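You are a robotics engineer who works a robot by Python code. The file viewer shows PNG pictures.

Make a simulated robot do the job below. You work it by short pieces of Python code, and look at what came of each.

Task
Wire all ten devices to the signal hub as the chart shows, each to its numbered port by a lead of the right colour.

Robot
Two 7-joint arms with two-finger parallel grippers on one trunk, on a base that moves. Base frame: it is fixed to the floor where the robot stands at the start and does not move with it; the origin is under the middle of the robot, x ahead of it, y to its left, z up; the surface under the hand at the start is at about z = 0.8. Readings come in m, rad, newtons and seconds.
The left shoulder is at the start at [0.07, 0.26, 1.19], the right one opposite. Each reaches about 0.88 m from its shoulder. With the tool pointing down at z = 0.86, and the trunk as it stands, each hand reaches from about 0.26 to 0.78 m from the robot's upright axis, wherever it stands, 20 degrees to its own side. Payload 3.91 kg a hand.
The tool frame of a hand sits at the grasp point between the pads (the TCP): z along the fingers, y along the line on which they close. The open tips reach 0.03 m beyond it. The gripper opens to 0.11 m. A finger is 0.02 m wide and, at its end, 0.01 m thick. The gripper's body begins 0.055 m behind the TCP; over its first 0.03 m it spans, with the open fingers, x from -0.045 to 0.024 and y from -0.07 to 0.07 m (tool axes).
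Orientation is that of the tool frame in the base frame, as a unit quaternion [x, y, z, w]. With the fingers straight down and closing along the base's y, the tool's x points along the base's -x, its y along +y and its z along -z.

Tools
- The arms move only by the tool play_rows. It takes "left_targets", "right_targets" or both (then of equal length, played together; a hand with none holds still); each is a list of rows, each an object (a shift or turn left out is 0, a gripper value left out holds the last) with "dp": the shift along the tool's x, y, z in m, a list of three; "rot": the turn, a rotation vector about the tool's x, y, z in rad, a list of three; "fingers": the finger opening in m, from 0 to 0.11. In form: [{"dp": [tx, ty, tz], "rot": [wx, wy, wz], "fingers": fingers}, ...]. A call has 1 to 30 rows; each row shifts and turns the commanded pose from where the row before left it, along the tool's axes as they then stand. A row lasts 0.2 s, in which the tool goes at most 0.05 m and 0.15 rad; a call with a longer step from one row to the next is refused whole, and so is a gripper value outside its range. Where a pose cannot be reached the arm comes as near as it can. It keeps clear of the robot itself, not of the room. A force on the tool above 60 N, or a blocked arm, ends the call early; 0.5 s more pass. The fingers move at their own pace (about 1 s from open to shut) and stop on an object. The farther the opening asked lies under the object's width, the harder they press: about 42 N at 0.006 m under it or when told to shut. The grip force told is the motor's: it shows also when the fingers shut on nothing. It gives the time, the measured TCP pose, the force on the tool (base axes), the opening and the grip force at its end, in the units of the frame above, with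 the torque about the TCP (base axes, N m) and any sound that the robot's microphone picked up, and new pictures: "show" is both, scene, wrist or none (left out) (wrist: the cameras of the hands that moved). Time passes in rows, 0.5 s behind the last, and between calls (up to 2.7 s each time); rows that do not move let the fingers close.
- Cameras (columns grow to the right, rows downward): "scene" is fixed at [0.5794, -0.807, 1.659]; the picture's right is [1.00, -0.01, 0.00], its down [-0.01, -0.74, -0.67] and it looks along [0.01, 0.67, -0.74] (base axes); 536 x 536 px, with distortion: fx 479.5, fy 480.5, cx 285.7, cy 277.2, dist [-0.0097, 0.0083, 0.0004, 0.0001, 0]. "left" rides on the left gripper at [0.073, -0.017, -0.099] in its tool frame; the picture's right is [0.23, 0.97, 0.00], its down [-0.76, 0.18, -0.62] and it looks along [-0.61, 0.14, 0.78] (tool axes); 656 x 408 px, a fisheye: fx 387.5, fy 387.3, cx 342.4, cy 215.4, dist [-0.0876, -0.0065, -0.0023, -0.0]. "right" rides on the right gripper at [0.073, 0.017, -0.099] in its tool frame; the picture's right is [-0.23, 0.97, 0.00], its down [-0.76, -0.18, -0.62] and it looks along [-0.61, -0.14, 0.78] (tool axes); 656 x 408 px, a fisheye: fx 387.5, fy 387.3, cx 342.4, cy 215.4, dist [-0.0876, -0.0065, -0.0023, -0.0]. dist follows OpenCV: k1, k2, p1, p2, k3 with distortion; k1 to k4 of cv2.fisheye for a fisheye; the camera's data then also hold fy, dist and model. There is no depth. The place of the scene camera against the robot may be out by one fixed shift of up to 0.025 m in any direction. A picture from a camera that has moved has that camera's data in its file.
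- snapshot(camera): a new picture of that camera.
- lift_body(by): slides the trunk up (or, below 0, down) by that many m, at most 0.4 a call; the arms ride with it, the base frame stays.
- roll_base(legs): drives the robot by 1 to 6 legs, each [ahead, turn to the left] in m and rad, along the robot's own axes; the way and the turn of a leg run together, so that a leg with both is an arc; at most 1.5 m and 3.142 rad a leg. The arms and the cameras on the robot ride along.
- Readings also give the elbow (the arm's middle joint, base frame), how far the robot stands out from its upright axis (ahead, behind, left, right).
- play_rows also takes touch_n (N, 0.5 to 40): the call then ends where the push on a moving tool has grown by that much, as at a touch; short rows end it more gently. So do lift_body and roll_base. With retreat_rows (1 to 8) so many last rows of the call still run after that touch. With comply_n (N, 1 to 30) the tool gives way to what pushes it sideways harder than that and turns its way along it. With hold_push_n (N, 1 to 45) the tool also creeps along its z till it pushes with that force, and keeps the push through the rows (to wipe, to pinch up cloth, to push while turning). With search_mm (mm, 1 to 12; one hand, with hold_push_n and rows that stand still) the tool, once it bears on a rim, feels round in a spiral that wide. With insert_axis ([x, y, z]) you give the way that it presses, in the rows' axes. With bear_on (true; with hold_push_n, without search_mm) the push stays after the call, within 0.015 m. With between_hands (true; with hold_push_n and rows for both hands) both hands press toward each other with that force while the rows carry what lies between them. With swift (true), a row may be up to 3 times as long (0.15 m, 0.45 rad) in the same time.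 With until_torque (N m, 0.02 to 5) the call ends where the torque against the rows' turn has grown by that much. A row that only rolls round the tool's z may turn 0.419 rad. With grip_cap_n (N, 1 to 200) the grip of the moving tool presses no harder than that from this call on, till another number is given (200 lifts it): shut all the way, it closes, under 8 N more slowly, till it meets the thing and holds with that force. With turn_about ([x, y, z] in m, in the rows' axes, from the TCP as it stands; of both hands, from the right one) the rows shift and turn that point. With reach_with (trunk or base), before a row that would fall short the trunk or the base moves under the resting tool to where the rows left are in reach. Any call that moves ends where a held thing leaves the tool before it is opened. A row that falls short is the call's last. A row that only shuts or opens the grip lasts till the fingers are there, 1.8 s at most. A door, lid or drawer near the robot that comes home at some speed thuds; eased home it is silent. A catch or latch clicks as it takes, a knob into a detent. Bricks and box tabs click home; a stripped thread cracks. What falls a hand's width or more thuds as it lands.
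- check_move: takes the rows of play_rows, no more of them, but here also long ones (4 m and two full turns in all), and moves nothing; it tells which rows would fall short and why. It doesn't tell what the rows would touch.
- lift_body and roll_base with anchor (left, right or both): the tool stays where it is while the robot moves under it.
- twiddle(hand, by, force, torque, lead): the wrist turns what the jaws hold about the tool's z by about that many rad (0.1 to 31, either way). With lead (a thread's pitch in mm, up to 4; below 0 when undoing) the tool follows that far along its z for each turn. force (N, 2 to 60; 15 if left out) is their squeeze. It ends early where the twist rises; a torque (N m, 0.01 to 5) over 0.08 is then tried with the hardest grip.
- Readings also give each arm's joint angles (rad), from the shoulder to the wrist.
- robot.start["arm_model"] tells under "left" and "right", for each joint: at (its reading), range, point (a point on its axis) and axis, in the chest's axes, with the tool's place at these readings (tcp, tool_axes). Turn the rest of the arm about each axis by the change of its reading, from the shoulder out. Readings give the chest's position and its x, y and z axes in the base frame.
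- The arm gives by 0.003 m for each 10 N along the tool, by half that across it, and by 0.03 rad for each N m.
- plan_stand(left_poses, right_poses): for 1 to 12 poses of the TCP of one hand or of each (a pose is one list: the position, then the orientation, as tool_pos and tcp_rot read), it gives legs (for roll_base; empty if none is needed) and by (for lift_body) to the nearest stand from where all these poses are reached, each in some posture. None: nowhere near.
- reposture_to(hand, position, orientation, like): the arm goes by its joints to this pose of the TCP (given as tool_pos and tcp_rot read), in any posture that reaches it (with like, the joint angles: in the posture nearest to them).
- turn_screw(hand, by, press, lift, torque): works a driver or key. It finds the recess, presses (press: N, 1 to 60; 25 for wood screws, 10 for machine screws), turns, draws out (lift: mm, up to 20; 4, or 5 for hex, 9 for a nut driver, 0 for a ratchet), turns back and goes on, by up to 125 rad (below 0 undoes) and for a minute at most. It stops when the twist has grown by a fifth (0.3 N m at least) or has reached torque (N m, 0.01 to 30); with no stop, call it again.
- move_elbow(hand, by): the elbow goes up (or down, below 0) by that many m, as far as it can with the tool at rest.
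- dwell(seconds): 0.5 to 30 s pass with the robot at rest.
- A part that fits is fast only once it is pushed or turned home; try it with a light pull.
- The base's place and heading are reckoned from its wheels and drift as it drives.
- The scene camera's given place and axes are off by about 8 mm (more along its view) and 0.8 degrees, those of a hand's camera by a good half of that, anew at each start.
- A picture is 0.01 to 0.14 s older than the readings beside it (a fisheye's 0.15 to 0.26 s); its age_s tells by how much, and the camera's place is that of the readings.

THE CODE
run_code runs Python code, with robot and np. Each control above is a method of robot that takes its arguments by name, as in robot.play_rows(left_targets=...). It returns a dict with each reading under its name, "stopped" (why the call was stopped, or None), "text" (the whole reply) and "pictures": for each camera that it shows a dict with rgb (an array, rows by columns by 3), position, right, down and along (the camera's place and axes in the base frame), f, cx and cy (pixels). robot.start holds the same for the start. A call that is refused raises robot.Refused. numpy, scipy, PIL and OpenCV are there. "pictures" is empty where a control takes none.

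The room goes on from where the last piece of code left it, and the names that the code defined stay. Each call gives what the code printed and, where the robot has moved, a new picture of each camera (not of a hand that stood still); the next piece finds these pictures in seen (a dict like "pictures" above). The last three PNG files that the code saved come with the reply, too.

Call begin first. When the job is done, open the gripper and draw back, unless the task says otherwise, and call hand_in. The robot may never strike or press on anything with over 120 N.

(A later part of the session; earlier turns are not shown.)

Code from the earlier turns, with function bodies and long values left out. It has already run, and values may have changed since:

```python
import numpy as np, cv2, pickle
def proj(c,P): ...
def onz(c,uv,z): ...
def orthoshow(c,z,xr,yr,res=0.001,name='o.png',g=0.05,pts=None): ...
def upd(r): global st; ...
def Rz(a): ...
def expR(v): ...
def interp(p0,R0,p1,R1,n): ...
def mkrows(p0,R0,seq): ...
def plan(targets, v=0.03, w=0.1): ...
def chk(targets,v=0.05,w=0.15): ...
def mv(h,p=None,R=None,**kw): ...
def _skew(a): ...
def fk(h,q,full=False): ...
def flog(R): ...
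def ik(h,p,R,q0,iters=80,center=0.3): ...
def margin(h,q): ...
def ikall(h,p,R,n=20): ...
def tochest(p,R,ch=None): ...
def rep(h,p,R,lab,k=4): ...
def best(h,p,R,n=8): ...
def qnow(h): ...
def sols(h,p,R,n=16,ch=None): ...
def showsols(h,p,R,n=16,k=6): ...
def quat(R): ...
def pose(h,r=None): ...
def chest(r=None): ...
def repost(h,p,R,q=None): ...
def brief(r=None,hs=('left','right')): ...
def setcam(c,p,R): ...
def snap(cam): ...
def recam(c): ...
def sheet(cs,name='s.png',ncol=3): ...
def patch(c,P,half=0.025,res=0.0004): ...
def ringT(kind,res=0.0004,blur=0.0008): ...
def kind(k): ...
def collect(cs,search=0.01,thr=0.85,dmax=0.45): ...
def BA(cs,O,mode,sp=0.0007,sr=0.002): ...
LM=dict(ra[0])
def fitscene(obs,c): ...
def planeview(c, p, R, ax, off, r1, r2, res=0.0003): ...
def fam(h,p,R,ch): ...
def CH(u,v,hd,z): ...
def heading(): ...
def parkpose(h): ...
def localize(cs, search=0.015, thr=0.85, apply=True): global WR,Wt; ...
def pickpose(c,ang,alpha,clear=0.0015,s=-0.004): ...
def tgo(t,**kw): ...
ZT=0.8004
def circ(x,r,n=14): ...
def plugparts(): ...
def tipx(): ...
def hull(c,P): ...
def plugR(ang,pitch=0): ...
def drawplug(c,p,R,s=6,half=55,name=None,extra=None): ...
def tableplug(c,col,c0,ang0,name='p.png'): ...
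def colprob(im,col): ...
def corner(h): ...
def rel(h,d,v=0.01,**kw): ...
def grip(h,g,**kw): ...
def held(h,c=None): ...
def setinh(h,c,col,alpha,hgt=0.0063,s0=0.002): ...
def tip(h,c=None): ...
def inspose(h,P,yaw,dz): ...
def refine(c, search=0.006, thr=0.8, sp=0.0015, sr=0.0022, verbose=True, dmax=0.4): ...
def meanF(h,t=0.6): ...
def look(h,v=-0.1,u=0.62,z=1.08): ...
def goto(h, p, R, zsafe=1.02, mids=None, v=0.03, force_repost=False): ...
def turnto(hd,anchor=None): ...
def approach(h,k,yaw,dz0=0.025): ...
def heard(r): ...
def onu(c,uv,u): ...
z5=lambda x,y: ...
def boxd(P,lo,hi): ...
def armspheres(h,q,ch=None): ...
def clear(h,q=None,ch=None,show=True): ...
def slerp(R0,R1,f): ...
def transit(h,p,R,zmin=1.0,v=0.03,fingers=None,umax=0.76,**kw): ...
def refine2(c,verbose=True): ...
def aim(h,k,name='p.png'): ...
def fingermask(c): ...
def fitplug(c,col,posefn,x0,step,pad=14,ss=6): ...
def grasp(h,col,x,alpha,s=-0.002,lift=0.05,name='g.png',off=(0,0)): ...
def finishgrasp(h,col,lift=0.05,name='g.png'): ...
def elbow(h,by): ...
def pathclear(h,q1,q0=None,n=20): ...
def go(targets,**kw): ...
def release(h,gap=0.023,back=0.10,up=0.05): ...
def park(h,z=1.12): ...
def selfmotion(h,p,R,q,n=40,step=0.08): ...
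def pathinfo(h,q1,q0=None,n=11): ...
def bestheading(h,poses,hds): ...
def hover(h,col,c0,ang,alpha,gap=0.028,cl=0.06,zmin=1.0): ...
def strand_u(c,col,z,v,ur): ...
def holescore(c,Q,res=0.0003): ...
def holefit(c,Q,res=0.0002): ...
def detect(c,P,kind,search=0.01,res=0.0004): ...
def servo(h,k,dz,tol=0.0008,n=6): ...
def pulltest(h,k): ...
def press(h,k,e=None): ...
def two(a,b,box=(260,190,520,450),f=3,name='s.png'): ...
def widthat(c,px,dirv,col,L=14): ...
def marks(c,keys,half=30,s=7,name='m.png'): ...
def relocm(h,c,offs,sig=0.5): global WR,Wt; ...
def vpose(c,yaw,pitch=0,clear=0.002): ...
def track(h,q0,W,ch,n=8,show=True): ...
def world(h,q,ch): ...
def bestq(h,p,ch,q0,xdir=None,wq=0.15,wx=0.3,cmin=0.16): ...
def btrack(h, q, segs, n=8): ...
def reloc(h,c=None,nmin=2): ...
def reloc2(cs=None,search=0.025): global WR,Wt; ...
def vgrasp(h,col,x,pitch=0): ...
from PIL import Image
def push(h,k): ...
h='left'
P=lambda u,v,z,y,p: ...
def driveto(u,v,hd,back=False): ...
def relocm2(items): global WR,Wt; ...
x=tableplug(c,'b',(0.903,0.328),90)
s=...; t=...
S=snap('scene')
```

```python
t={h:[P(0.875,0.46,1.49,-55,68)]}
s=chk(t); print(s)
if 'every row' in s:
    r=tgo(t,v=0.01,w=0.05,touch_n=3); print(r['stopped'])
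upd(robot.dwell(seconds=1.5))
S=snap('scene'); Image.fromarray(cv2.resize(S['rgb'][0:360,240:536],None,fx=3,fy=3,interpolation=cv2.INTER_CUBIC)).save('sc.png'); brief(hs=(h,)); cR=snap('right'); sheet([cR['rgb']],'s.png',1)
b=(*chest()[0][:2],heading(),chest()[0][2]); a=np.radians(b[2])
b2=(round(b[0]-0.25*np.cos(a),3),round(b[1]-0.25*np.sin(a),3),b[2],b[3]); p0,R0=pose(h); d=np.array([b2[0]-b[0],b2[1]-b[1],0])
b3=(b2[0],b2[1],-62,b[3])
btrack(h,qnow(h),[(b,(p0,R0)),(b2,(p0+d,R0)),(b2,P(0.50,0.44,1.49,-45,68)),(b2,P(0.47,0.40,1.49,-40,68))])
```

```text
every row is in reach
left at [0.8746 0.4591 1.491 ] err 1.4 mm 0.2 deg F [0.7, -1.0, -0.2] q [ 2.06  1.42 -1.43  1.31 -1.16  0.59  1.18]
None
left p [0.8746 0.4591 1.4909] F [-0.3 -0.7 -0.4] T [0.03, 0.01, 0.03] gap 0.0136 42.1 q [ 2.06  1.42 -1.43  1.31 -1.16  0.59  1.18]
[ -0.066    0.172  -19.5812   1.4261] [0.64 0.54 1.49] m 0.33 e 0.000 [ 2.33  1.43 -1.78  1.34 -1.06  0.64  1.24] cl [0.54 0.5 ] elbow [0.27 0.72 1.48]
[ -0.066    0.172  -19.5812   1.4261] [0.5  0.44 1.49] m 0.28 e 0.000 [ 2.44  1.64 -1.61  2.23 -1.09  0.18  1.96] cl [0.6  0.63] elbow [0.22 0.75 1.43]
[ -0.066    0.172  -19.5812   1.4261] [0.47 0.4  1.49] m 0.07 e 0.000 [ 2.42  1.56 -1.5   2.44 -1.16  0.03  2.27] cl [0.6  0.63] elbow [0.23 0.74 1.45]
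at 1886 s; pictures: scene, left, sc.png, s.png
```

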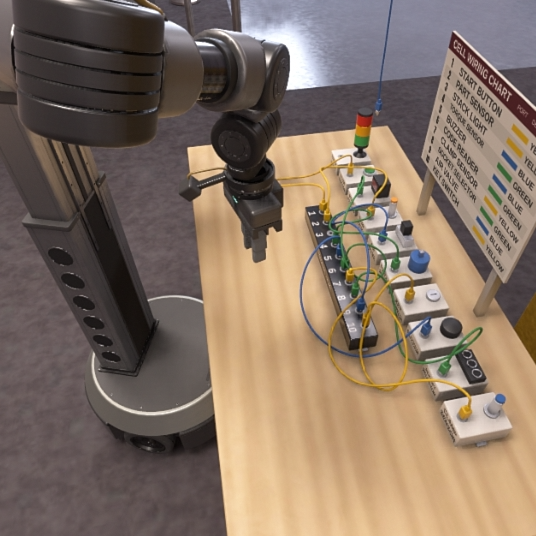

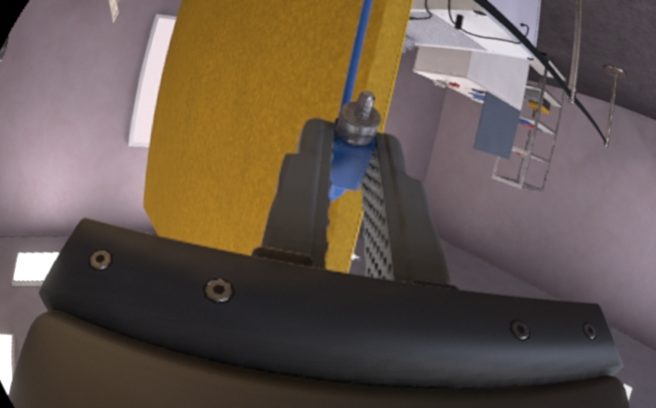

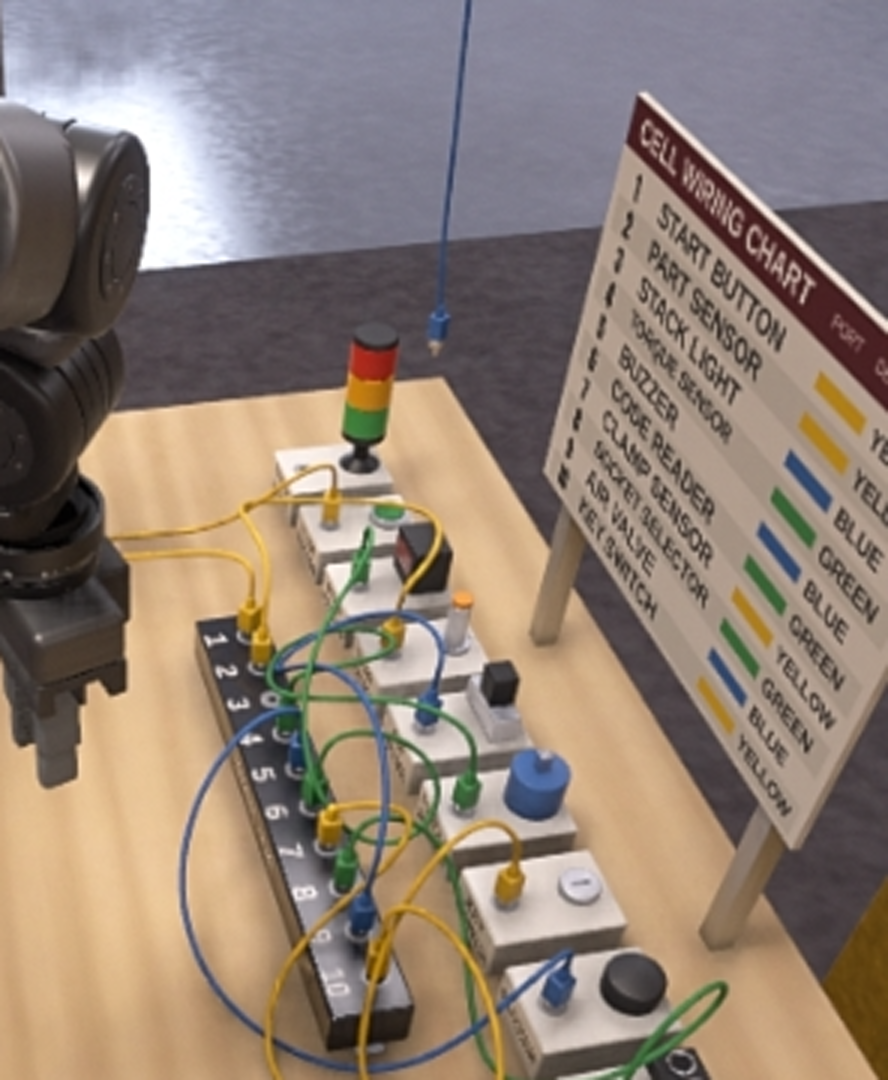

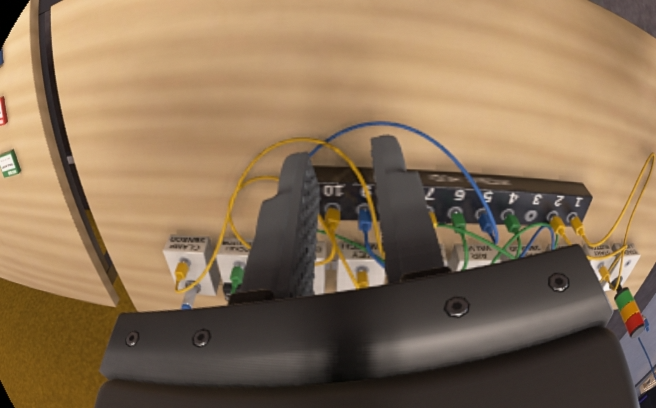

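```python
for z in (0.85,0.87,0.89,0.91): print(onz(S,[(385,118)],z))
b2=(round(b[0]-0.37*np.cos(a),3),round(b[1]-0.37*np.sin(a),3),b[2],b[3]); d=np.array([b2[0]-b[0],b2[1]-b[1],0])
b3=(b2[0],b2[1],-62,b[3]); b4=(b2[0],b2[1],-35,b[3])
pA=np.array([0.43,0.45,1.49]); cb=np.array([b2[0],b2[1],0]); pB=Rz(-62-b[2])@(pA-cb)+cb
q=btrack(h,qnow(h),[(b2,(p0+d,R0)),(b2,P(*pA,-35,68))])
q=btrack(h,q,[(b3,P(*pB,-35-62-b[2],68)),(b3,P(0.44,-0.22,1.47,-80,68)),(b3,P(0.44,-0.22,1.39,-80,65)),(b3,P(0.45,-0.08,1.34,-85,55)),(b3,P(0.46,0.10,1.25,-88,40)),(b4,P(0.46,0.10,1.25,-88,40)),(b4,P(0.47,0.3,1.12,-88,25)),(b4,P(0.47,0.42,0.95,-85,15)),(b4,vpose((0.48,0.36),-75,15))])
```

```text
[[0.9744 0.4041 0.85  ]]
[[0.9601 0.3719 0.87  ]]
[[0.9459 0.3397 0.89  ]]
[[0.9317 0.3075 0.91  ]]
[ -0.179    0.212  -19.5812   1.4261] [0.43 0.45 1.49] m 0.28 e 0.000 [ 2.11  1.49 -1.36  2.24 -1.1  -0.1   2.13] cl [0.65 0.63] elbow [0.15 0.77 1.46]
[ -0.179    0.212  -62.       1.4261] [ 0.44 -0.22  1.47] m 0.31 e 0.000 [ 1.9   1.05 -1.5   1.8  -0.8  -0.27  1.96] cl [0.47 0.49] elbow [0.45 0.24 1.5 ]
[ -0.179    0.212  -62.       1.4261] [ 0.44 -0.22  1.39] m 0.67 e 0.000 [ 1.77  1.08 -1.55  1.85 -0.69 -0.33  1.9 ] cl [0.46 0.46] elbow [0.46 0.24 1.47]
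[ -0.179    0.212  -62.       1.4261] [ 0.45 -0.08  1.34] m 0.45 e 0.000 [ 1.8   1.41 -1.57  2.07 -0.83 -0.11  1.83] cl [0.46 0.43] elbow [0.45 0.37 1.45]
[ -0.179    0.212  -62.       1.4261] [0.46 0.1  1.25] m 0.34 e 0.000 [ 1.75  1.79 -1.58  2.17 -1.03  0.1   1.55] cl [0.45 0.41] elbow [0.39 0.5  1.42]
[ -0.179    0.212  -35.       1.4261] [0.46 0.1  1.25] m 0.37 e 0.000 [ 1.69  0.99 -1.64  1.84 -0.88  0.1   1.55] cl [0.45 0.41] elbow [0.39 0.5  1.45]
[ -0.179    0.212  -35.       1.4261] [0.47 0.3  1.12] m 0.53 e 0.000 [ 1.57  1.3  -1.81  1.83 -0.94  0.11  1.18] cl [0.38 0.36] elbow [0.34 0.6  1.42]
[ -0.179    0.212  -35.       1.4261] [0.47 0.42 0.95] m 0.56 e 0.000 [ 1.23  1.27 -1.99  1.53 -0.61  0.08  0.95] cl [0.22 0.2 ] elbow [0.33 0.6  1.37]
[ -0.179    0.212  -35.       1.4261] [0.48 0.37 0.83] m 0.57 e 0.000 [ 0.96  0.97 -1.97  1.19 -0.37  0.08  1.17] cl [0.1  0.08] elbow [0.35 0.52 1.28]
at 1886 s; pictures: none, as the robot has not moved
```

```python
r=upd(robot.roll_base(legs=[[-0.37,0]],touch_n=4)); print(r['stopped'],chest()[0],heading()); brief(hs=(h,))
t={h:[P(0.43,0.45,1.49,-35,68)]}; print(chk(t))
```

```text
None [-0.1639  0.2087  1.4253] -19.20434296278286
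left p [0.5381 0.5828 1.4914] F [ 0.2 -0.1  0.8] T [0.01, 0.01, -0.02] gap 0.0136 41.8 q [ 2.06  1.42 -1.43  1.31 -1.16  0.59  1.18]
every row is in reach
at 1898 s; pictures: scene, right, left
```

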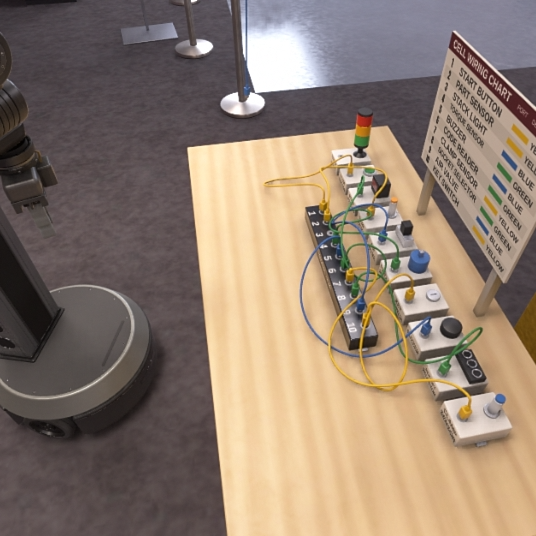

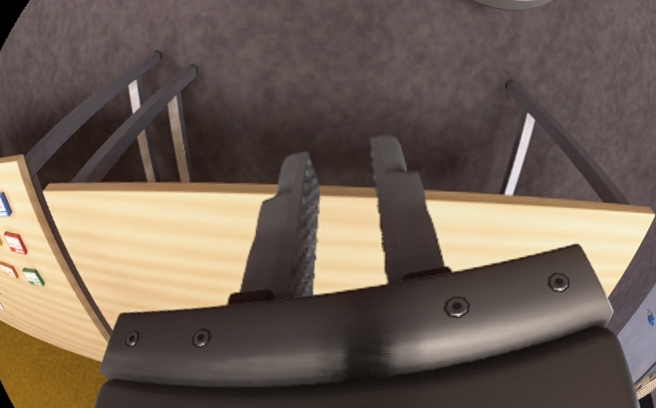

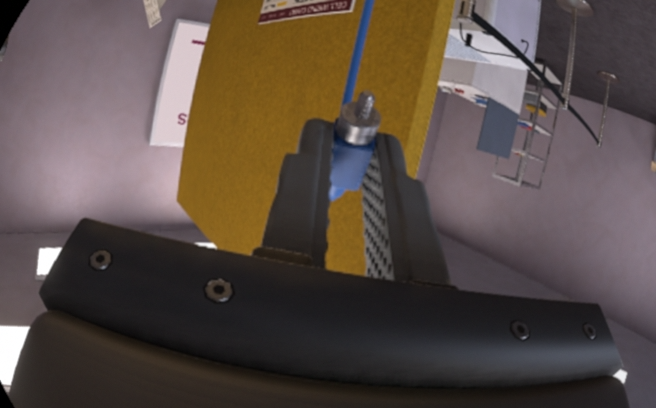

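```python
r=tgo({h:[P(0.43,0.45,1.49,-38,68)]},v=0.012,w=0.05,touch_n=3); print(r['stopped'])
r=upd(robot.roll_base(legs=[[0,float(np.radians(-42))]],touch_n=4)); print(r['stopped'],chest()[0],heading()); brief(hs=(h,))
upd(robot.dwell(seconds=1.5))
S=snap('scene'); Image.fromarray(cv2.resize(S['rgb'][0:420,140:536],None,fx=2.5,fy=2.5,interpolation=cv2.INTER_CUBIC)).save('sc.png')
print(chk({h:[P(0.44,-0.2,1.47,-80,68)]}))
```

```text
left at [0.4299 0.4511 1.4895] err 1.2 mm 0.2 deg F [-0.4, -0.7, -0.8] q [ 2.03  1.52 -1.26  2.24 -1.08 -0.02  2.09]
None
None [-0.1637  0.2084  1.4253] -61.672441458558346
left p [ 0.4387 -0.0136  1.4895] F [0.4 0.5 0. ] T [0.04, -0.01, 0.01] gap 0.0136 42.0 q [ 2.03  1.52 -1.26  2.24 -1.08 -0.02  2.09]
every row is in reach
at 1921 s; pictures: scene, right, left, sc.png
```

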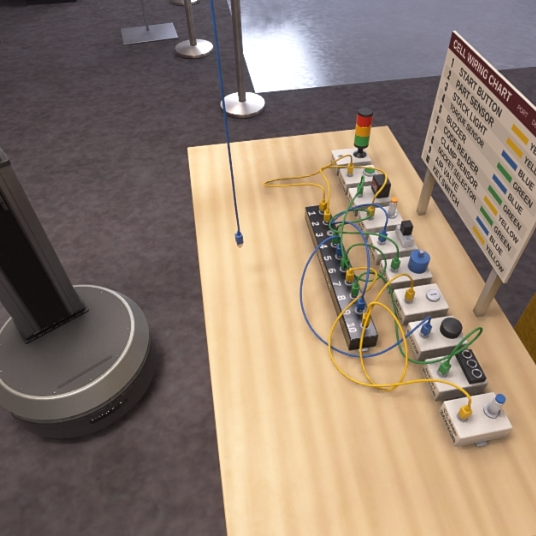

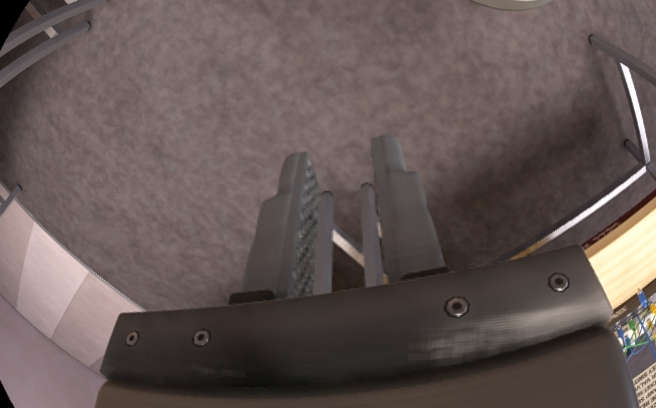

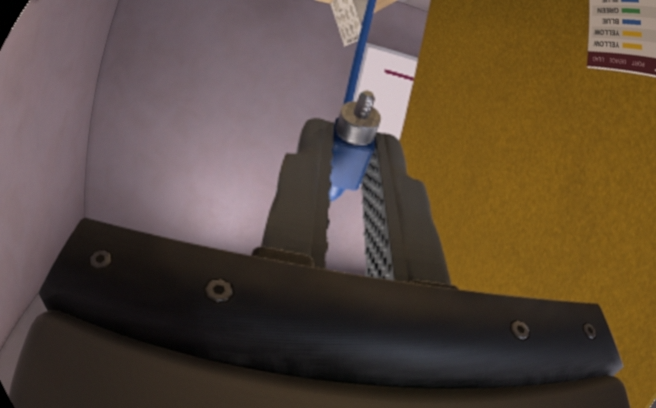

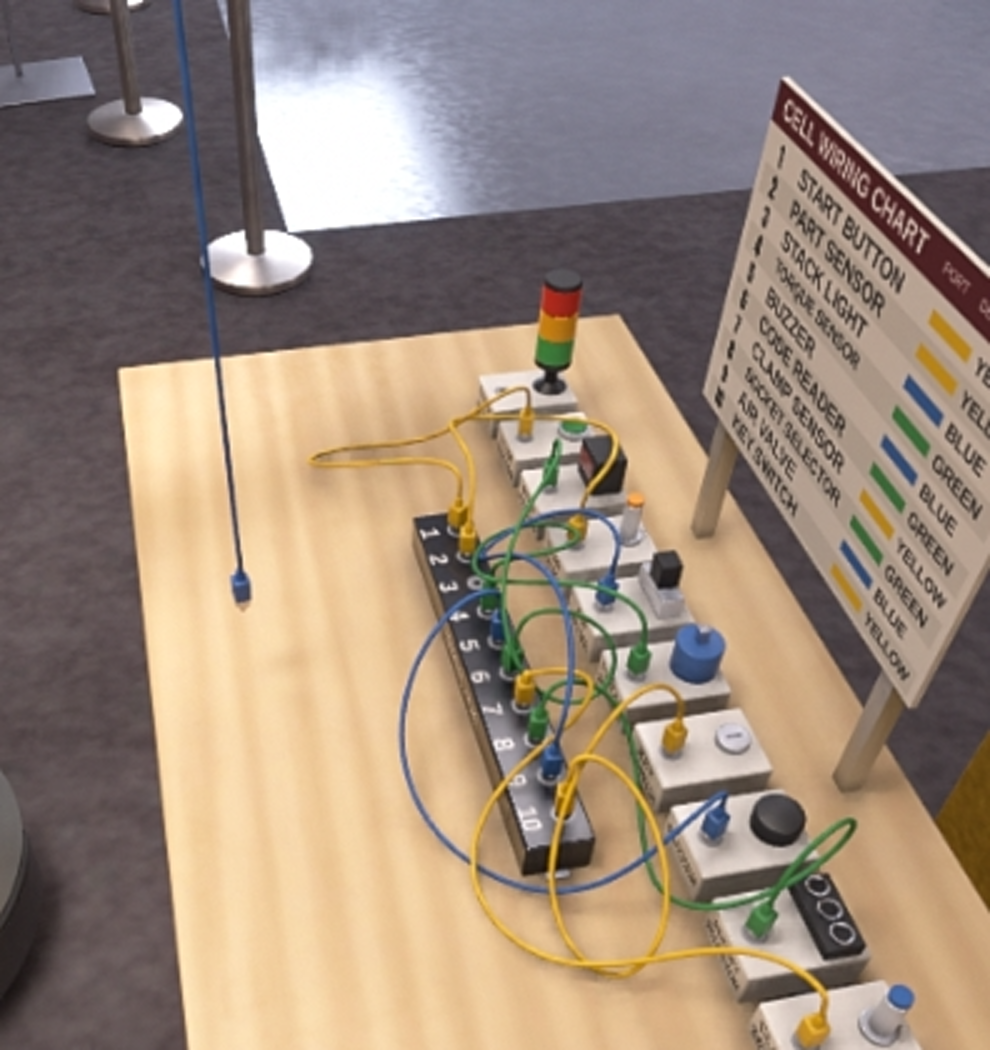

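```python
print(onz(S,[(237.5,244)],0.88))
t={h:[P(0.455,-0.22,1.47,-82,68)]}; s=chk(t); print(s)
if 'every row' in s:
    r=tgo(t,v=0.012,w=0.05,touch_n=3); print(r['stopped'])
    upd(robot.dwell(seconds=1.5))
    r=tgo({h:[P(0.455,-0.22,1.42,-82,66)]},v=0.008,w=0.05,touch_n=3)
S=snap('scene'); Image.fromarray(cv2.resize(S['rgb'][0:420,140:536],None,fx=2.5,fy=2.5,interpolation=cv2.INTER_CUBIC)).save('sc.png')
```

```text
[[ 0.4498 -0.0932  0.88  ]]
every row is in reach
left at [ 0.4543 -0.2212  1.4688] err 1.8 mm 0.4 deg F [-0.7, -0.8, -0.5] q [ 1.8   1.04 -1.36  1.78 -0.85 -0.25  1.9 ]
None
left at [ 0.4546 -0.2211  1.4206] err 1.3 mm 0.5 deg F [-0.6, -0.2, -1.8] q [ 1.75  1.07 -1.42  1.82 -0.76 -0.27  1.87]
at 1937 s; pictures: scene, left, sc.png
```

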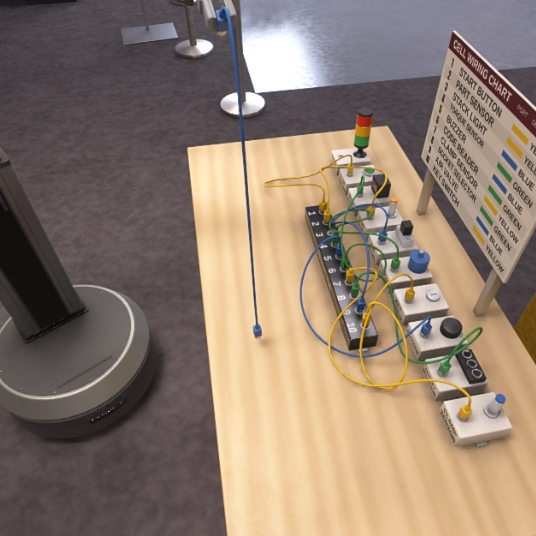

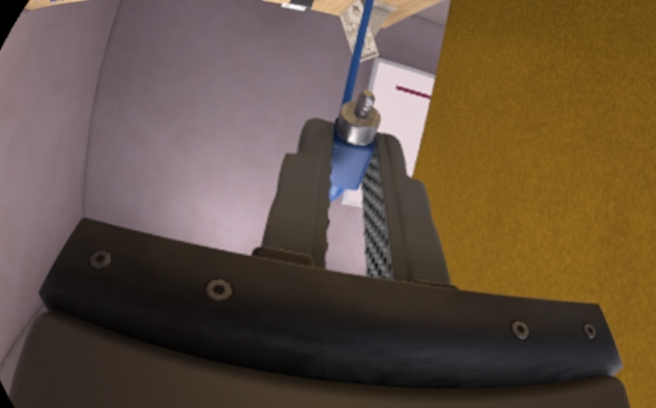

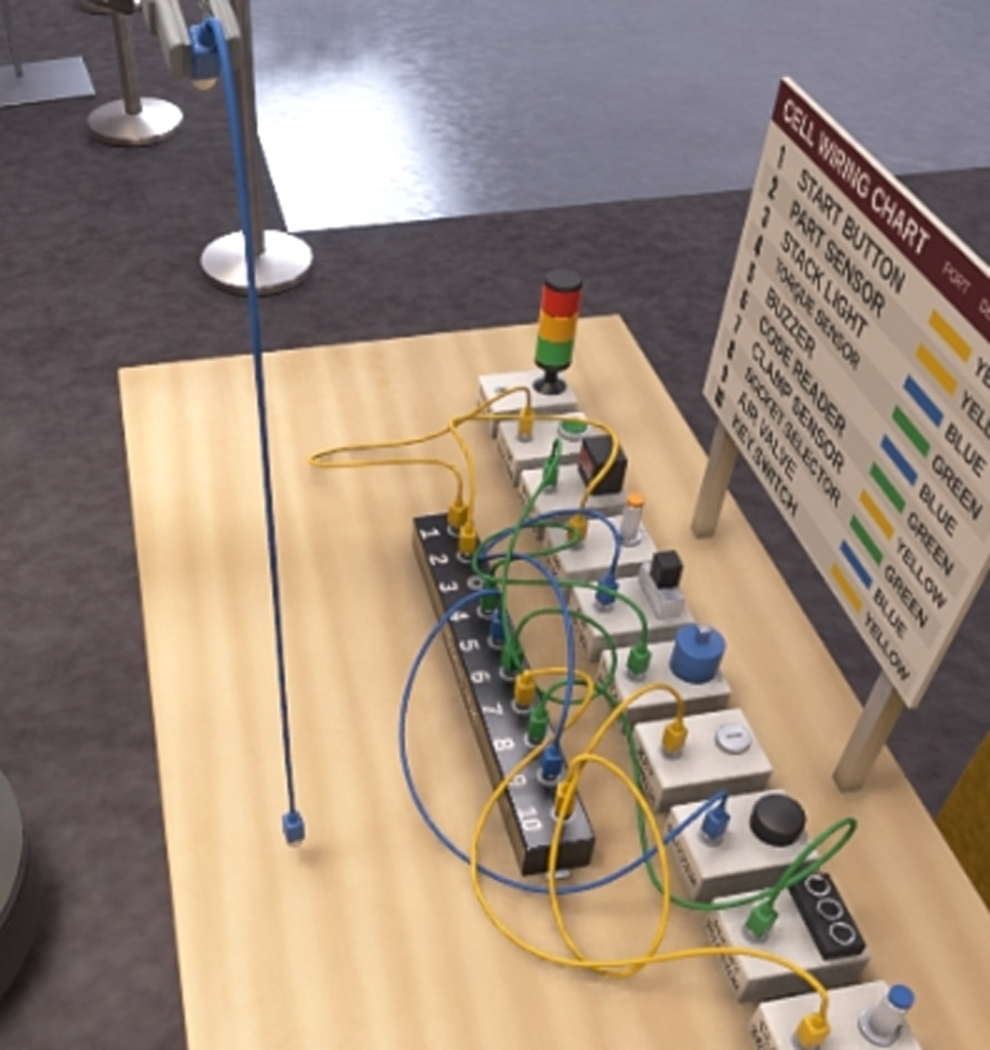

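```python
t={h:[P(0.46,-0.17,1.385,-84,62),P(0.465,-0.05,1.33,-86,52),P(0.47,0.08,1.235,-88,40)]}; s=chk(t); print(s)
if 'every row' in s:
    r=tgo(t,v=0.012,w=0.05,touch_n=3); print(r['stopped'])
S=snap('scene'); Image.fromarray(cv2.resize(S['rgb'][0:420,140:536],None,fx=2.5,fy=2.5,interpolation=cv2.INTER_CUBIC)).save('sc.png')
```

```text
every row is in reach
left at [0.4716 0.0809 1.2376] err 3.2 mm 0.6 deg F [0.0, 0.3, -0.3] q [ 1.58  1.74 -1.5   2.18 -0.94  0.04  1.58]
None
at 1952 s; pictures: scene, left, sc.png
```

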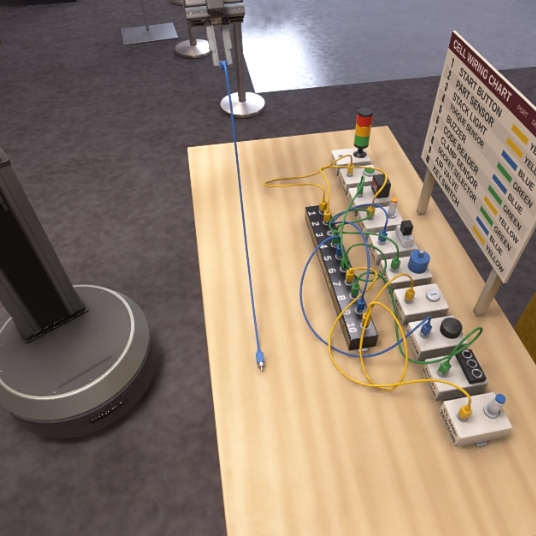

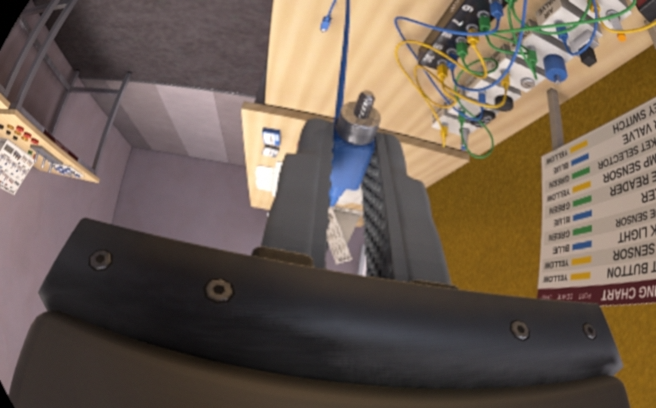

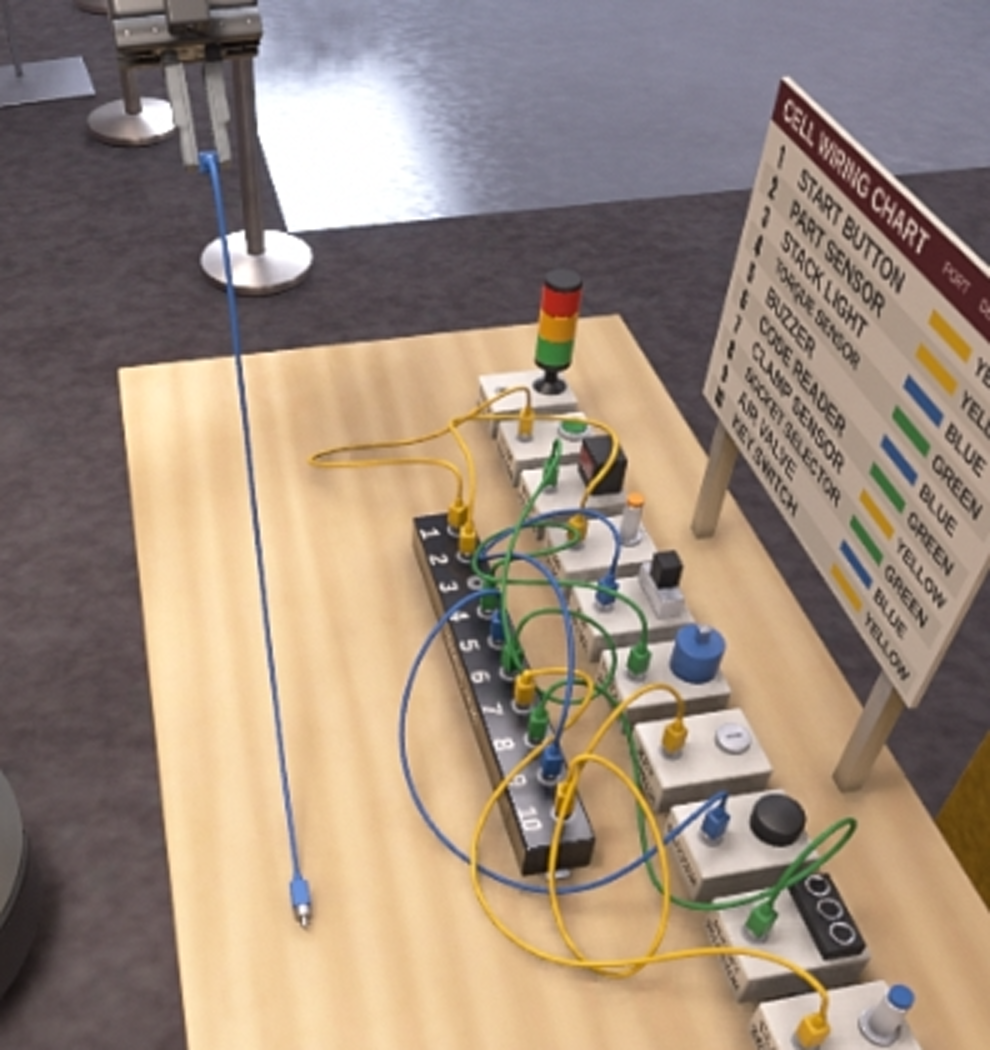

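```python
turnto(-37,anchor=h)
t={h:[P(0.475,0.20,1.09,-88,28),P(0.48,0.29,0.93,-87,17),vpose((0.48,0.315),-86,15,0.018)]}; s=chk(t); print(s)
if 'every row' in s:
    r=tgo(t,v=0.014,w=0.05,touch_n=3); print(r['stopped'])
S=snap('scene'); orthoshow(S,0.807,(0.3,1.05),(-0.8,0.5),0.0008,'o.png')
```

```text
heading -37.2 chest [-0.1632  0.2072  1.4292] None
every row is in reach
left at [0.4789 0.3235 0.8472] err 1.0 mm 0.4 deg F [-1.1, 0.0, 0.2] q [ 0.93  1.   -1.83  1.28 -0.48  0.03  0.98]
None
at 1976 s; pictures: scene, right, left, o.png
```

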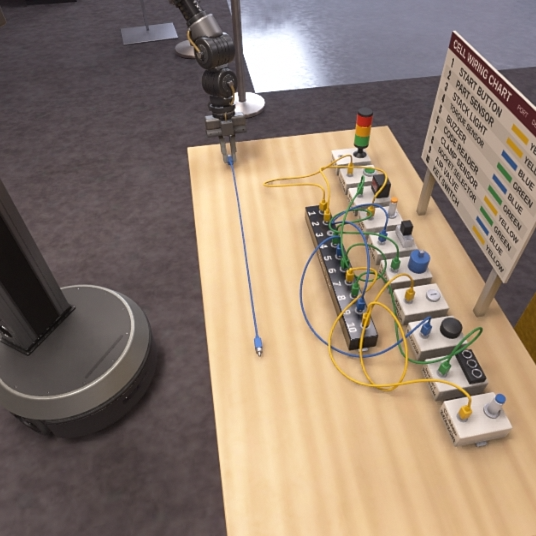

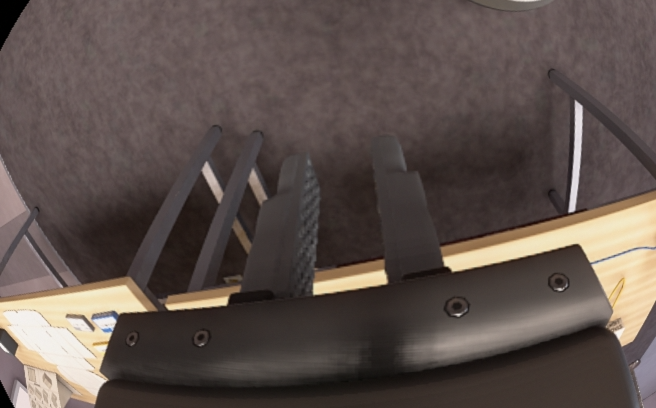

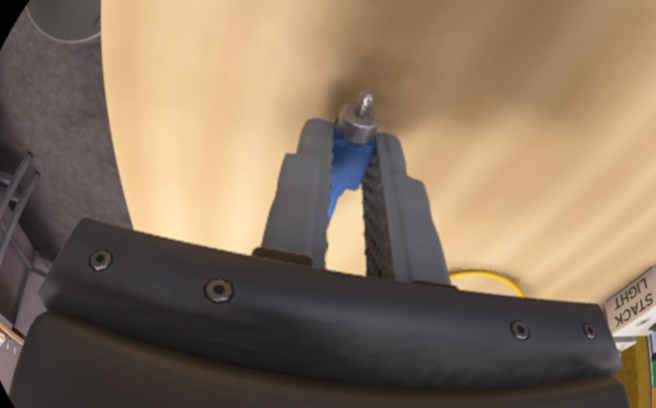

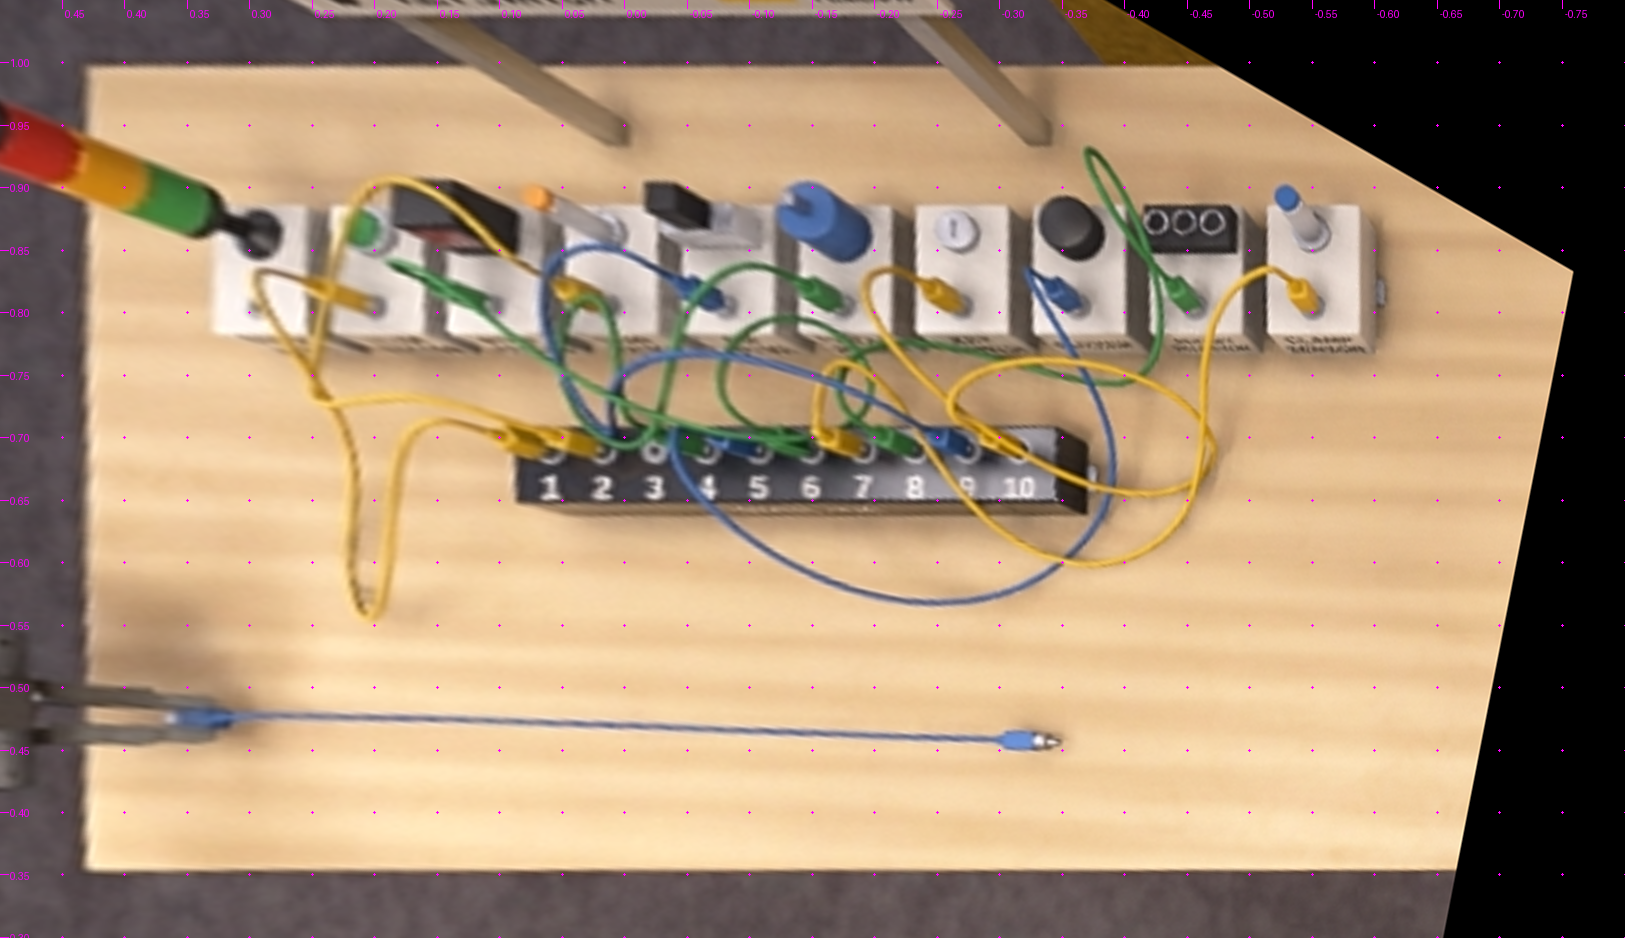

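```python
p,R=pose(h); pt,_=vpose((0.48,0.315),-86,15,-0.005)
r=upd(robot.play_rows(**{h+'_targets':mkrows(p,R,interp(p,R,pt,R,16))},touch_n=2.5))
print('touch',r['stopped'],'tip height %.1f'%((pose(h)[0][2]+0.03*pose(h)[1][2,2]-ZT)*1e3))
rel(h,[0,0,0.0007]); grip(h,0.028); upd(robot.dwell(seconds=0.5))
rel(h,[0,0,0.06],v=0.012,touch_n=4); c1=snap(h)
r=tgo({h:[P(0.47,0.30,1.05,-75,10)]},v=0.025,w=0.08,touch_n=4)
park(h)
S=snap('scene'); orthoshow(S,0.807,(0.3,1.05),(-0.8,0.5),0.0008,'o.png'); sheet([c1['rgb']],'s.png',1)
for (u,v) in ((0.09,0.02),(0.09,0.1),(0.03,0.06)):
  print((u,v))
  for hd in (20,30,40,50):
    ch=CH(u,v,hd,1.42)
    rs=[fam('right',p,R,ch) for p,R in [pickpose((0.457,-0.315),-92,45),inspose('right',LM[3],6,0.0),inspose('right',LM[3],6,0.1)]]
    print(' R',hd,[('%.2f'%m,None if q is None else 'j2=%.2f'%q[1]) for m,q in rs])
  for hd in (-20,-30,-40,-50):
    ch=CH(u,v,hd,1.42)
    rs=[fam('left',p,R,ch) for p,R in [pickpose((0.477,0.315),92,45),inspose('left',LM['stack'],-6,0.0),inspose('left',LM['stack'],-6,0.1)]]
    print(' L',hd,[('%.2f'%m,None if q is None else 'j2=%.2f'%q[1]) for m,q in rs])
```

```text
touch stopped in row 11 (left hand): the force on the tool changed by as much as was asked; the commanded pose now lies on the row's line, as far along as the tool got tip height 2.7
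left p [0.4786 0.3246 0.8319] F [ 0.3  0.5 -0.6] T [0.0, -0.01, -0.02] gap 0.0277 0.1 q [ 0.9   0.97 -1.83  1.23 -0.46  0.05  0.98]
left at [0.4701 0.2985 1.0524] err 2.8 mm 0.4 deg F [1.0, 0.1, -0.1] q [ 1.34  1.21 -1.68  1.83 -1.1  -0.15  1.48]
park path clearance [0.3196 0.2993] zmin 1.05
left p [0.3523 0.1932 1.1203] F [ 0.5 -0.6  0.5] T [-0.02, 0.04, 0.01] gap 0.0277 0.0 q [ 1.78  0.78 -2.08  2.18 -1.18 -0.09  2.31]
(0.09, 0.02)
 R 20 [('0.10', 'j2=0.40'), ('0.81', 'j2=0.69'), ('0.51', 'j2=0.80')]
 R 30 [('0.15', 'j2=0.56'), ('0.68', 'j2=0.84'), ('0.40', 'j2=0.96')]
 R 40 [('0.22', 'j2=0.72'), ('0.48', 'j2=0.94'), ('0.25', 'j2=1.06')]
 R 50 [('0.34', 'j2=0.84'), ('0.13', 'j2=1.01'), ('-1.00', None)]
 L -20 [('0.10', 'j2=0.30'), ('1.06', 'j2=0.92'), ('0.77', 'j2=1.08')]
 L -30 [('0.14', 'j2=0.48'), ('0.96', 'j2=1.11'), ('0.66', 'j2=1.30')]
 L -40 [('0.20', 'j2=0.65'), ('0.90', 'j2=1.26'), ('0.60', 'j2=1.49')]
 L -50 [('0.29', 'j2=0.79'), ('0.83', 'j2=1.35'), ('0.58', 'j2=1.60')]
(0.09, 0.1)
 R 20 [('0.15', 'j2=0.62'), ('0.76', 'j2=0.87'), ('0.45', 'j2=1.01')]
 R 30 [('0.22', 'j2=0.78'), ('0.68', 'j2=1.00'), ('0.37', 'j2=1.12')]
 R 40 [('0.34', 'j2=0.91'), ('0.47', 'j2=1.10'), ('0.18', 'j2=1.24')]
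 R 50 [('0.44', 'j2=1.04'), ('0.21', 'j2=1.15'), ('-1.00', None)]
 L -20 [('0.08', 'j2=0.10'), ('1.07', 'j2=0.78'), ('0.78', 'j2=0.91')]
 L -30 [('0.13', 'j2=0.28'), ('0.95', 'j2=0.98'), ('0.65', 'j2=1.14')]
 L -40 [('0.17', 'j2=0.46'), ('0.86', 'j2=1.15'), ('0.56', 'j2=1.35')]
 L -50 [('0.23', 'j2=0.62'), ('0.82', 'j2=1.28'), ('0.51', 'j2=1.51')]
(0.03, 0.06)
 R 20 [('0.15', 'j2=0.52'), ('0.93', 'j2=0.76'), ('0.64', 'j2=0.84')]
 R 30 [('0.20', 'j2=0.71'), ('0.82', 'j2=0.95'), ('0.52', 'j2=1.07')]
 R 40 [('0.30', 'j2=0.87'), ('0.74', 'j2=1.10'), ('0.43', 'j2=1.28')]
 R 50 [('0.41', 'j2=1.00'), ('0.70', 'j2=1.21'), ('0.38', 'j2=1.40')]
 L -20 [('0.10', 'j2=0.22'), ('1.17', 'j2=0.77'), ('0.99', 'j2=0.92')]
 L -30 [('0.14', 'j2=0.42'), ('1.15', 'j2=0.99'), ('0.85', 'j2=1.17')]
 L -40 [('0.19', 'j2=0.61'), ('1.05', 'j2=1.18'), ('0.75', 'j2=1.39')]
 L -50 [('0.27', 'j2=0.79'), ('0.90', 'j2=1.32'), ('0.70', 'j2=1.56')]
at 1992 s; pictures: scene, left, o.png, s.png
```

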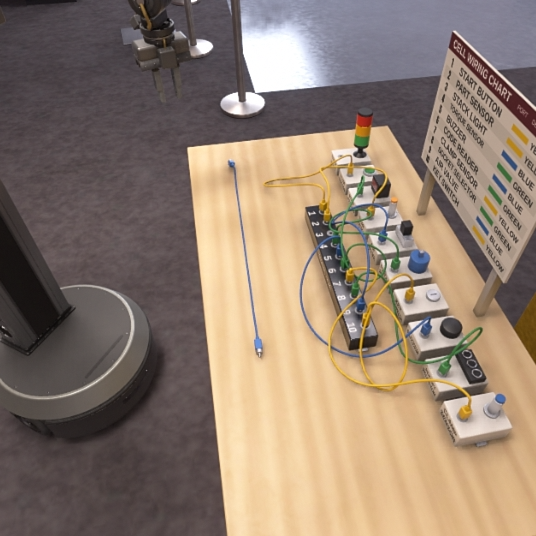

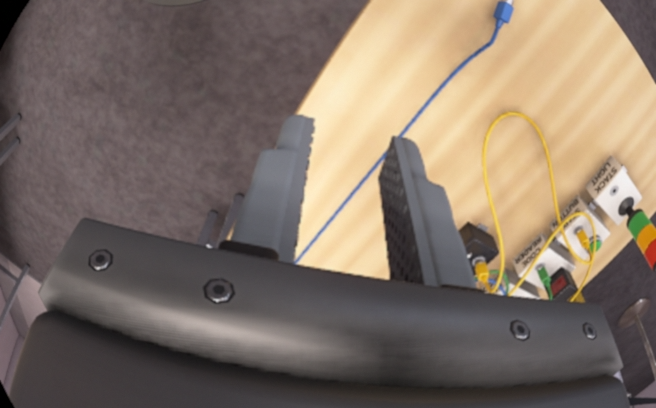

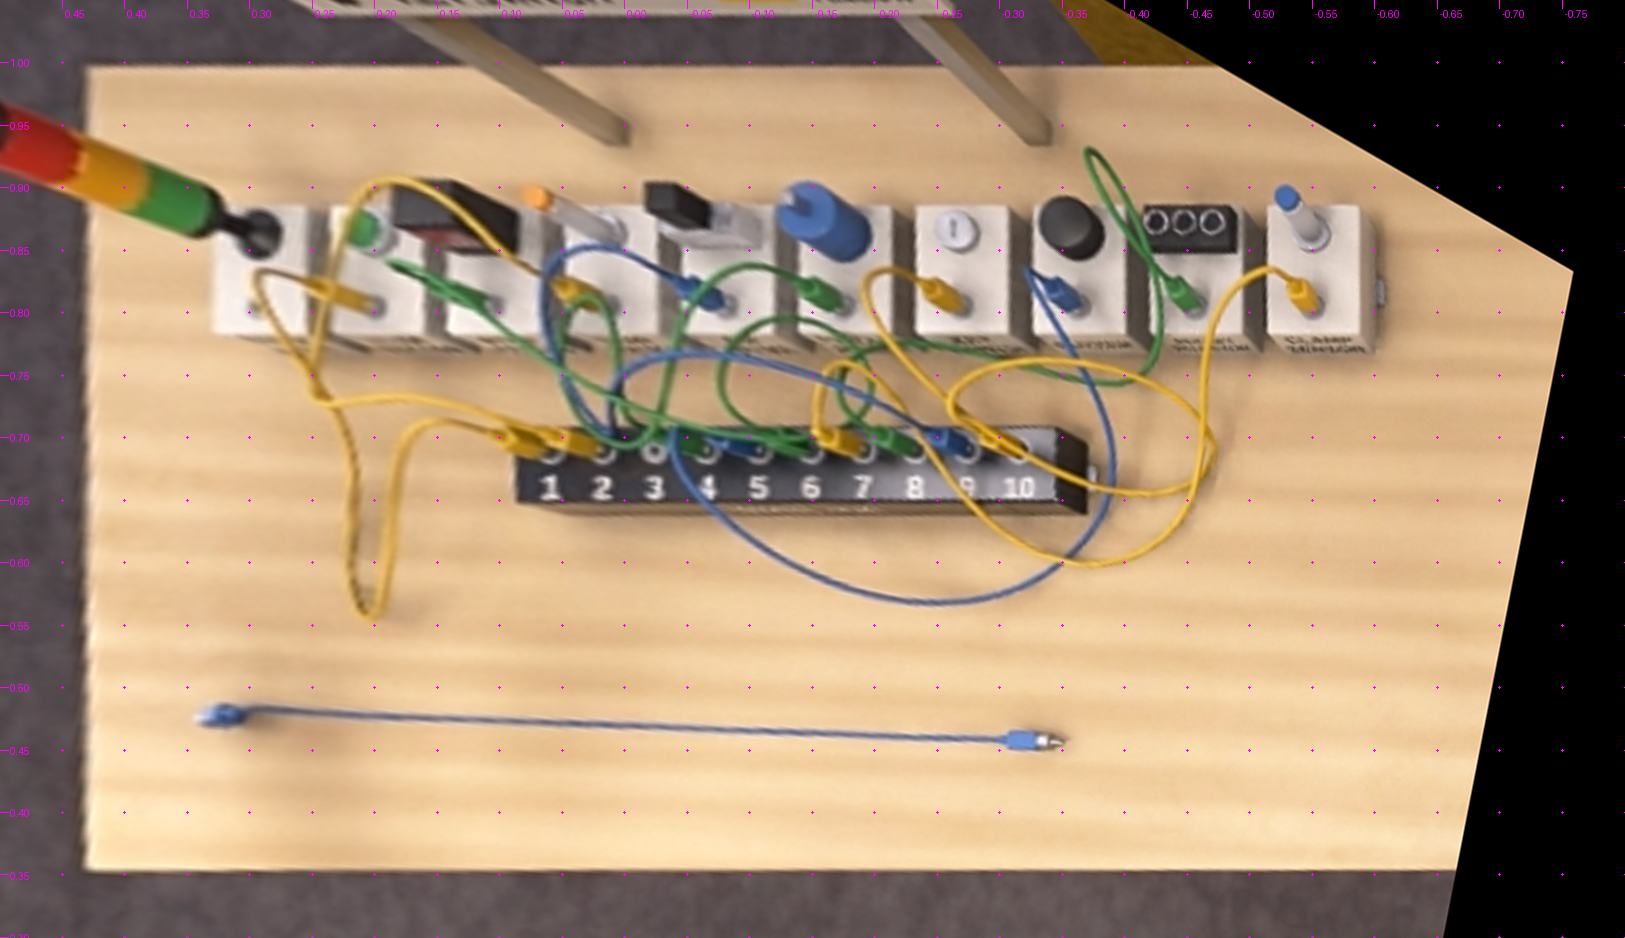

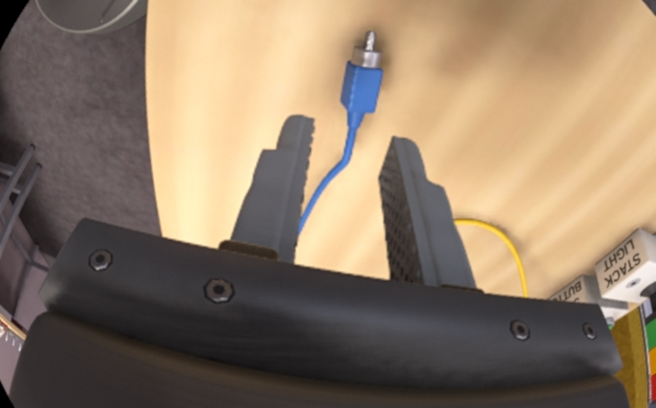

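```python
r=upd(robot.roll_base(legs=[[0.243,0]],touch_n=5)); print('drive',r['stopped'],chest()[0],heading())
turnto(-8)
cL=snap('left'); cR=snap('right')
marks(cL,['stack',3],half=40,s=6,name='m.png'); marks(cR,[3,'stack'],half=40,s=6,name='m2.png')
print(proj(cL,[LM['stack'],LM[3]]),proj(cR,[LM[3],LM['stack']]))
```

```text
drive None [0.0298 0.0601 1.4329] -37.31430601459539
heading -8.2 chest [0.0297 0.0623 1.4317] None
[[424.121  247.3767]
 [205.65   271.3857]] [[452.6983 269.0417]
 [552.9813 322.287 ]]
at 2000 s; pictures: scene, right, left, m.png, m2.png
```

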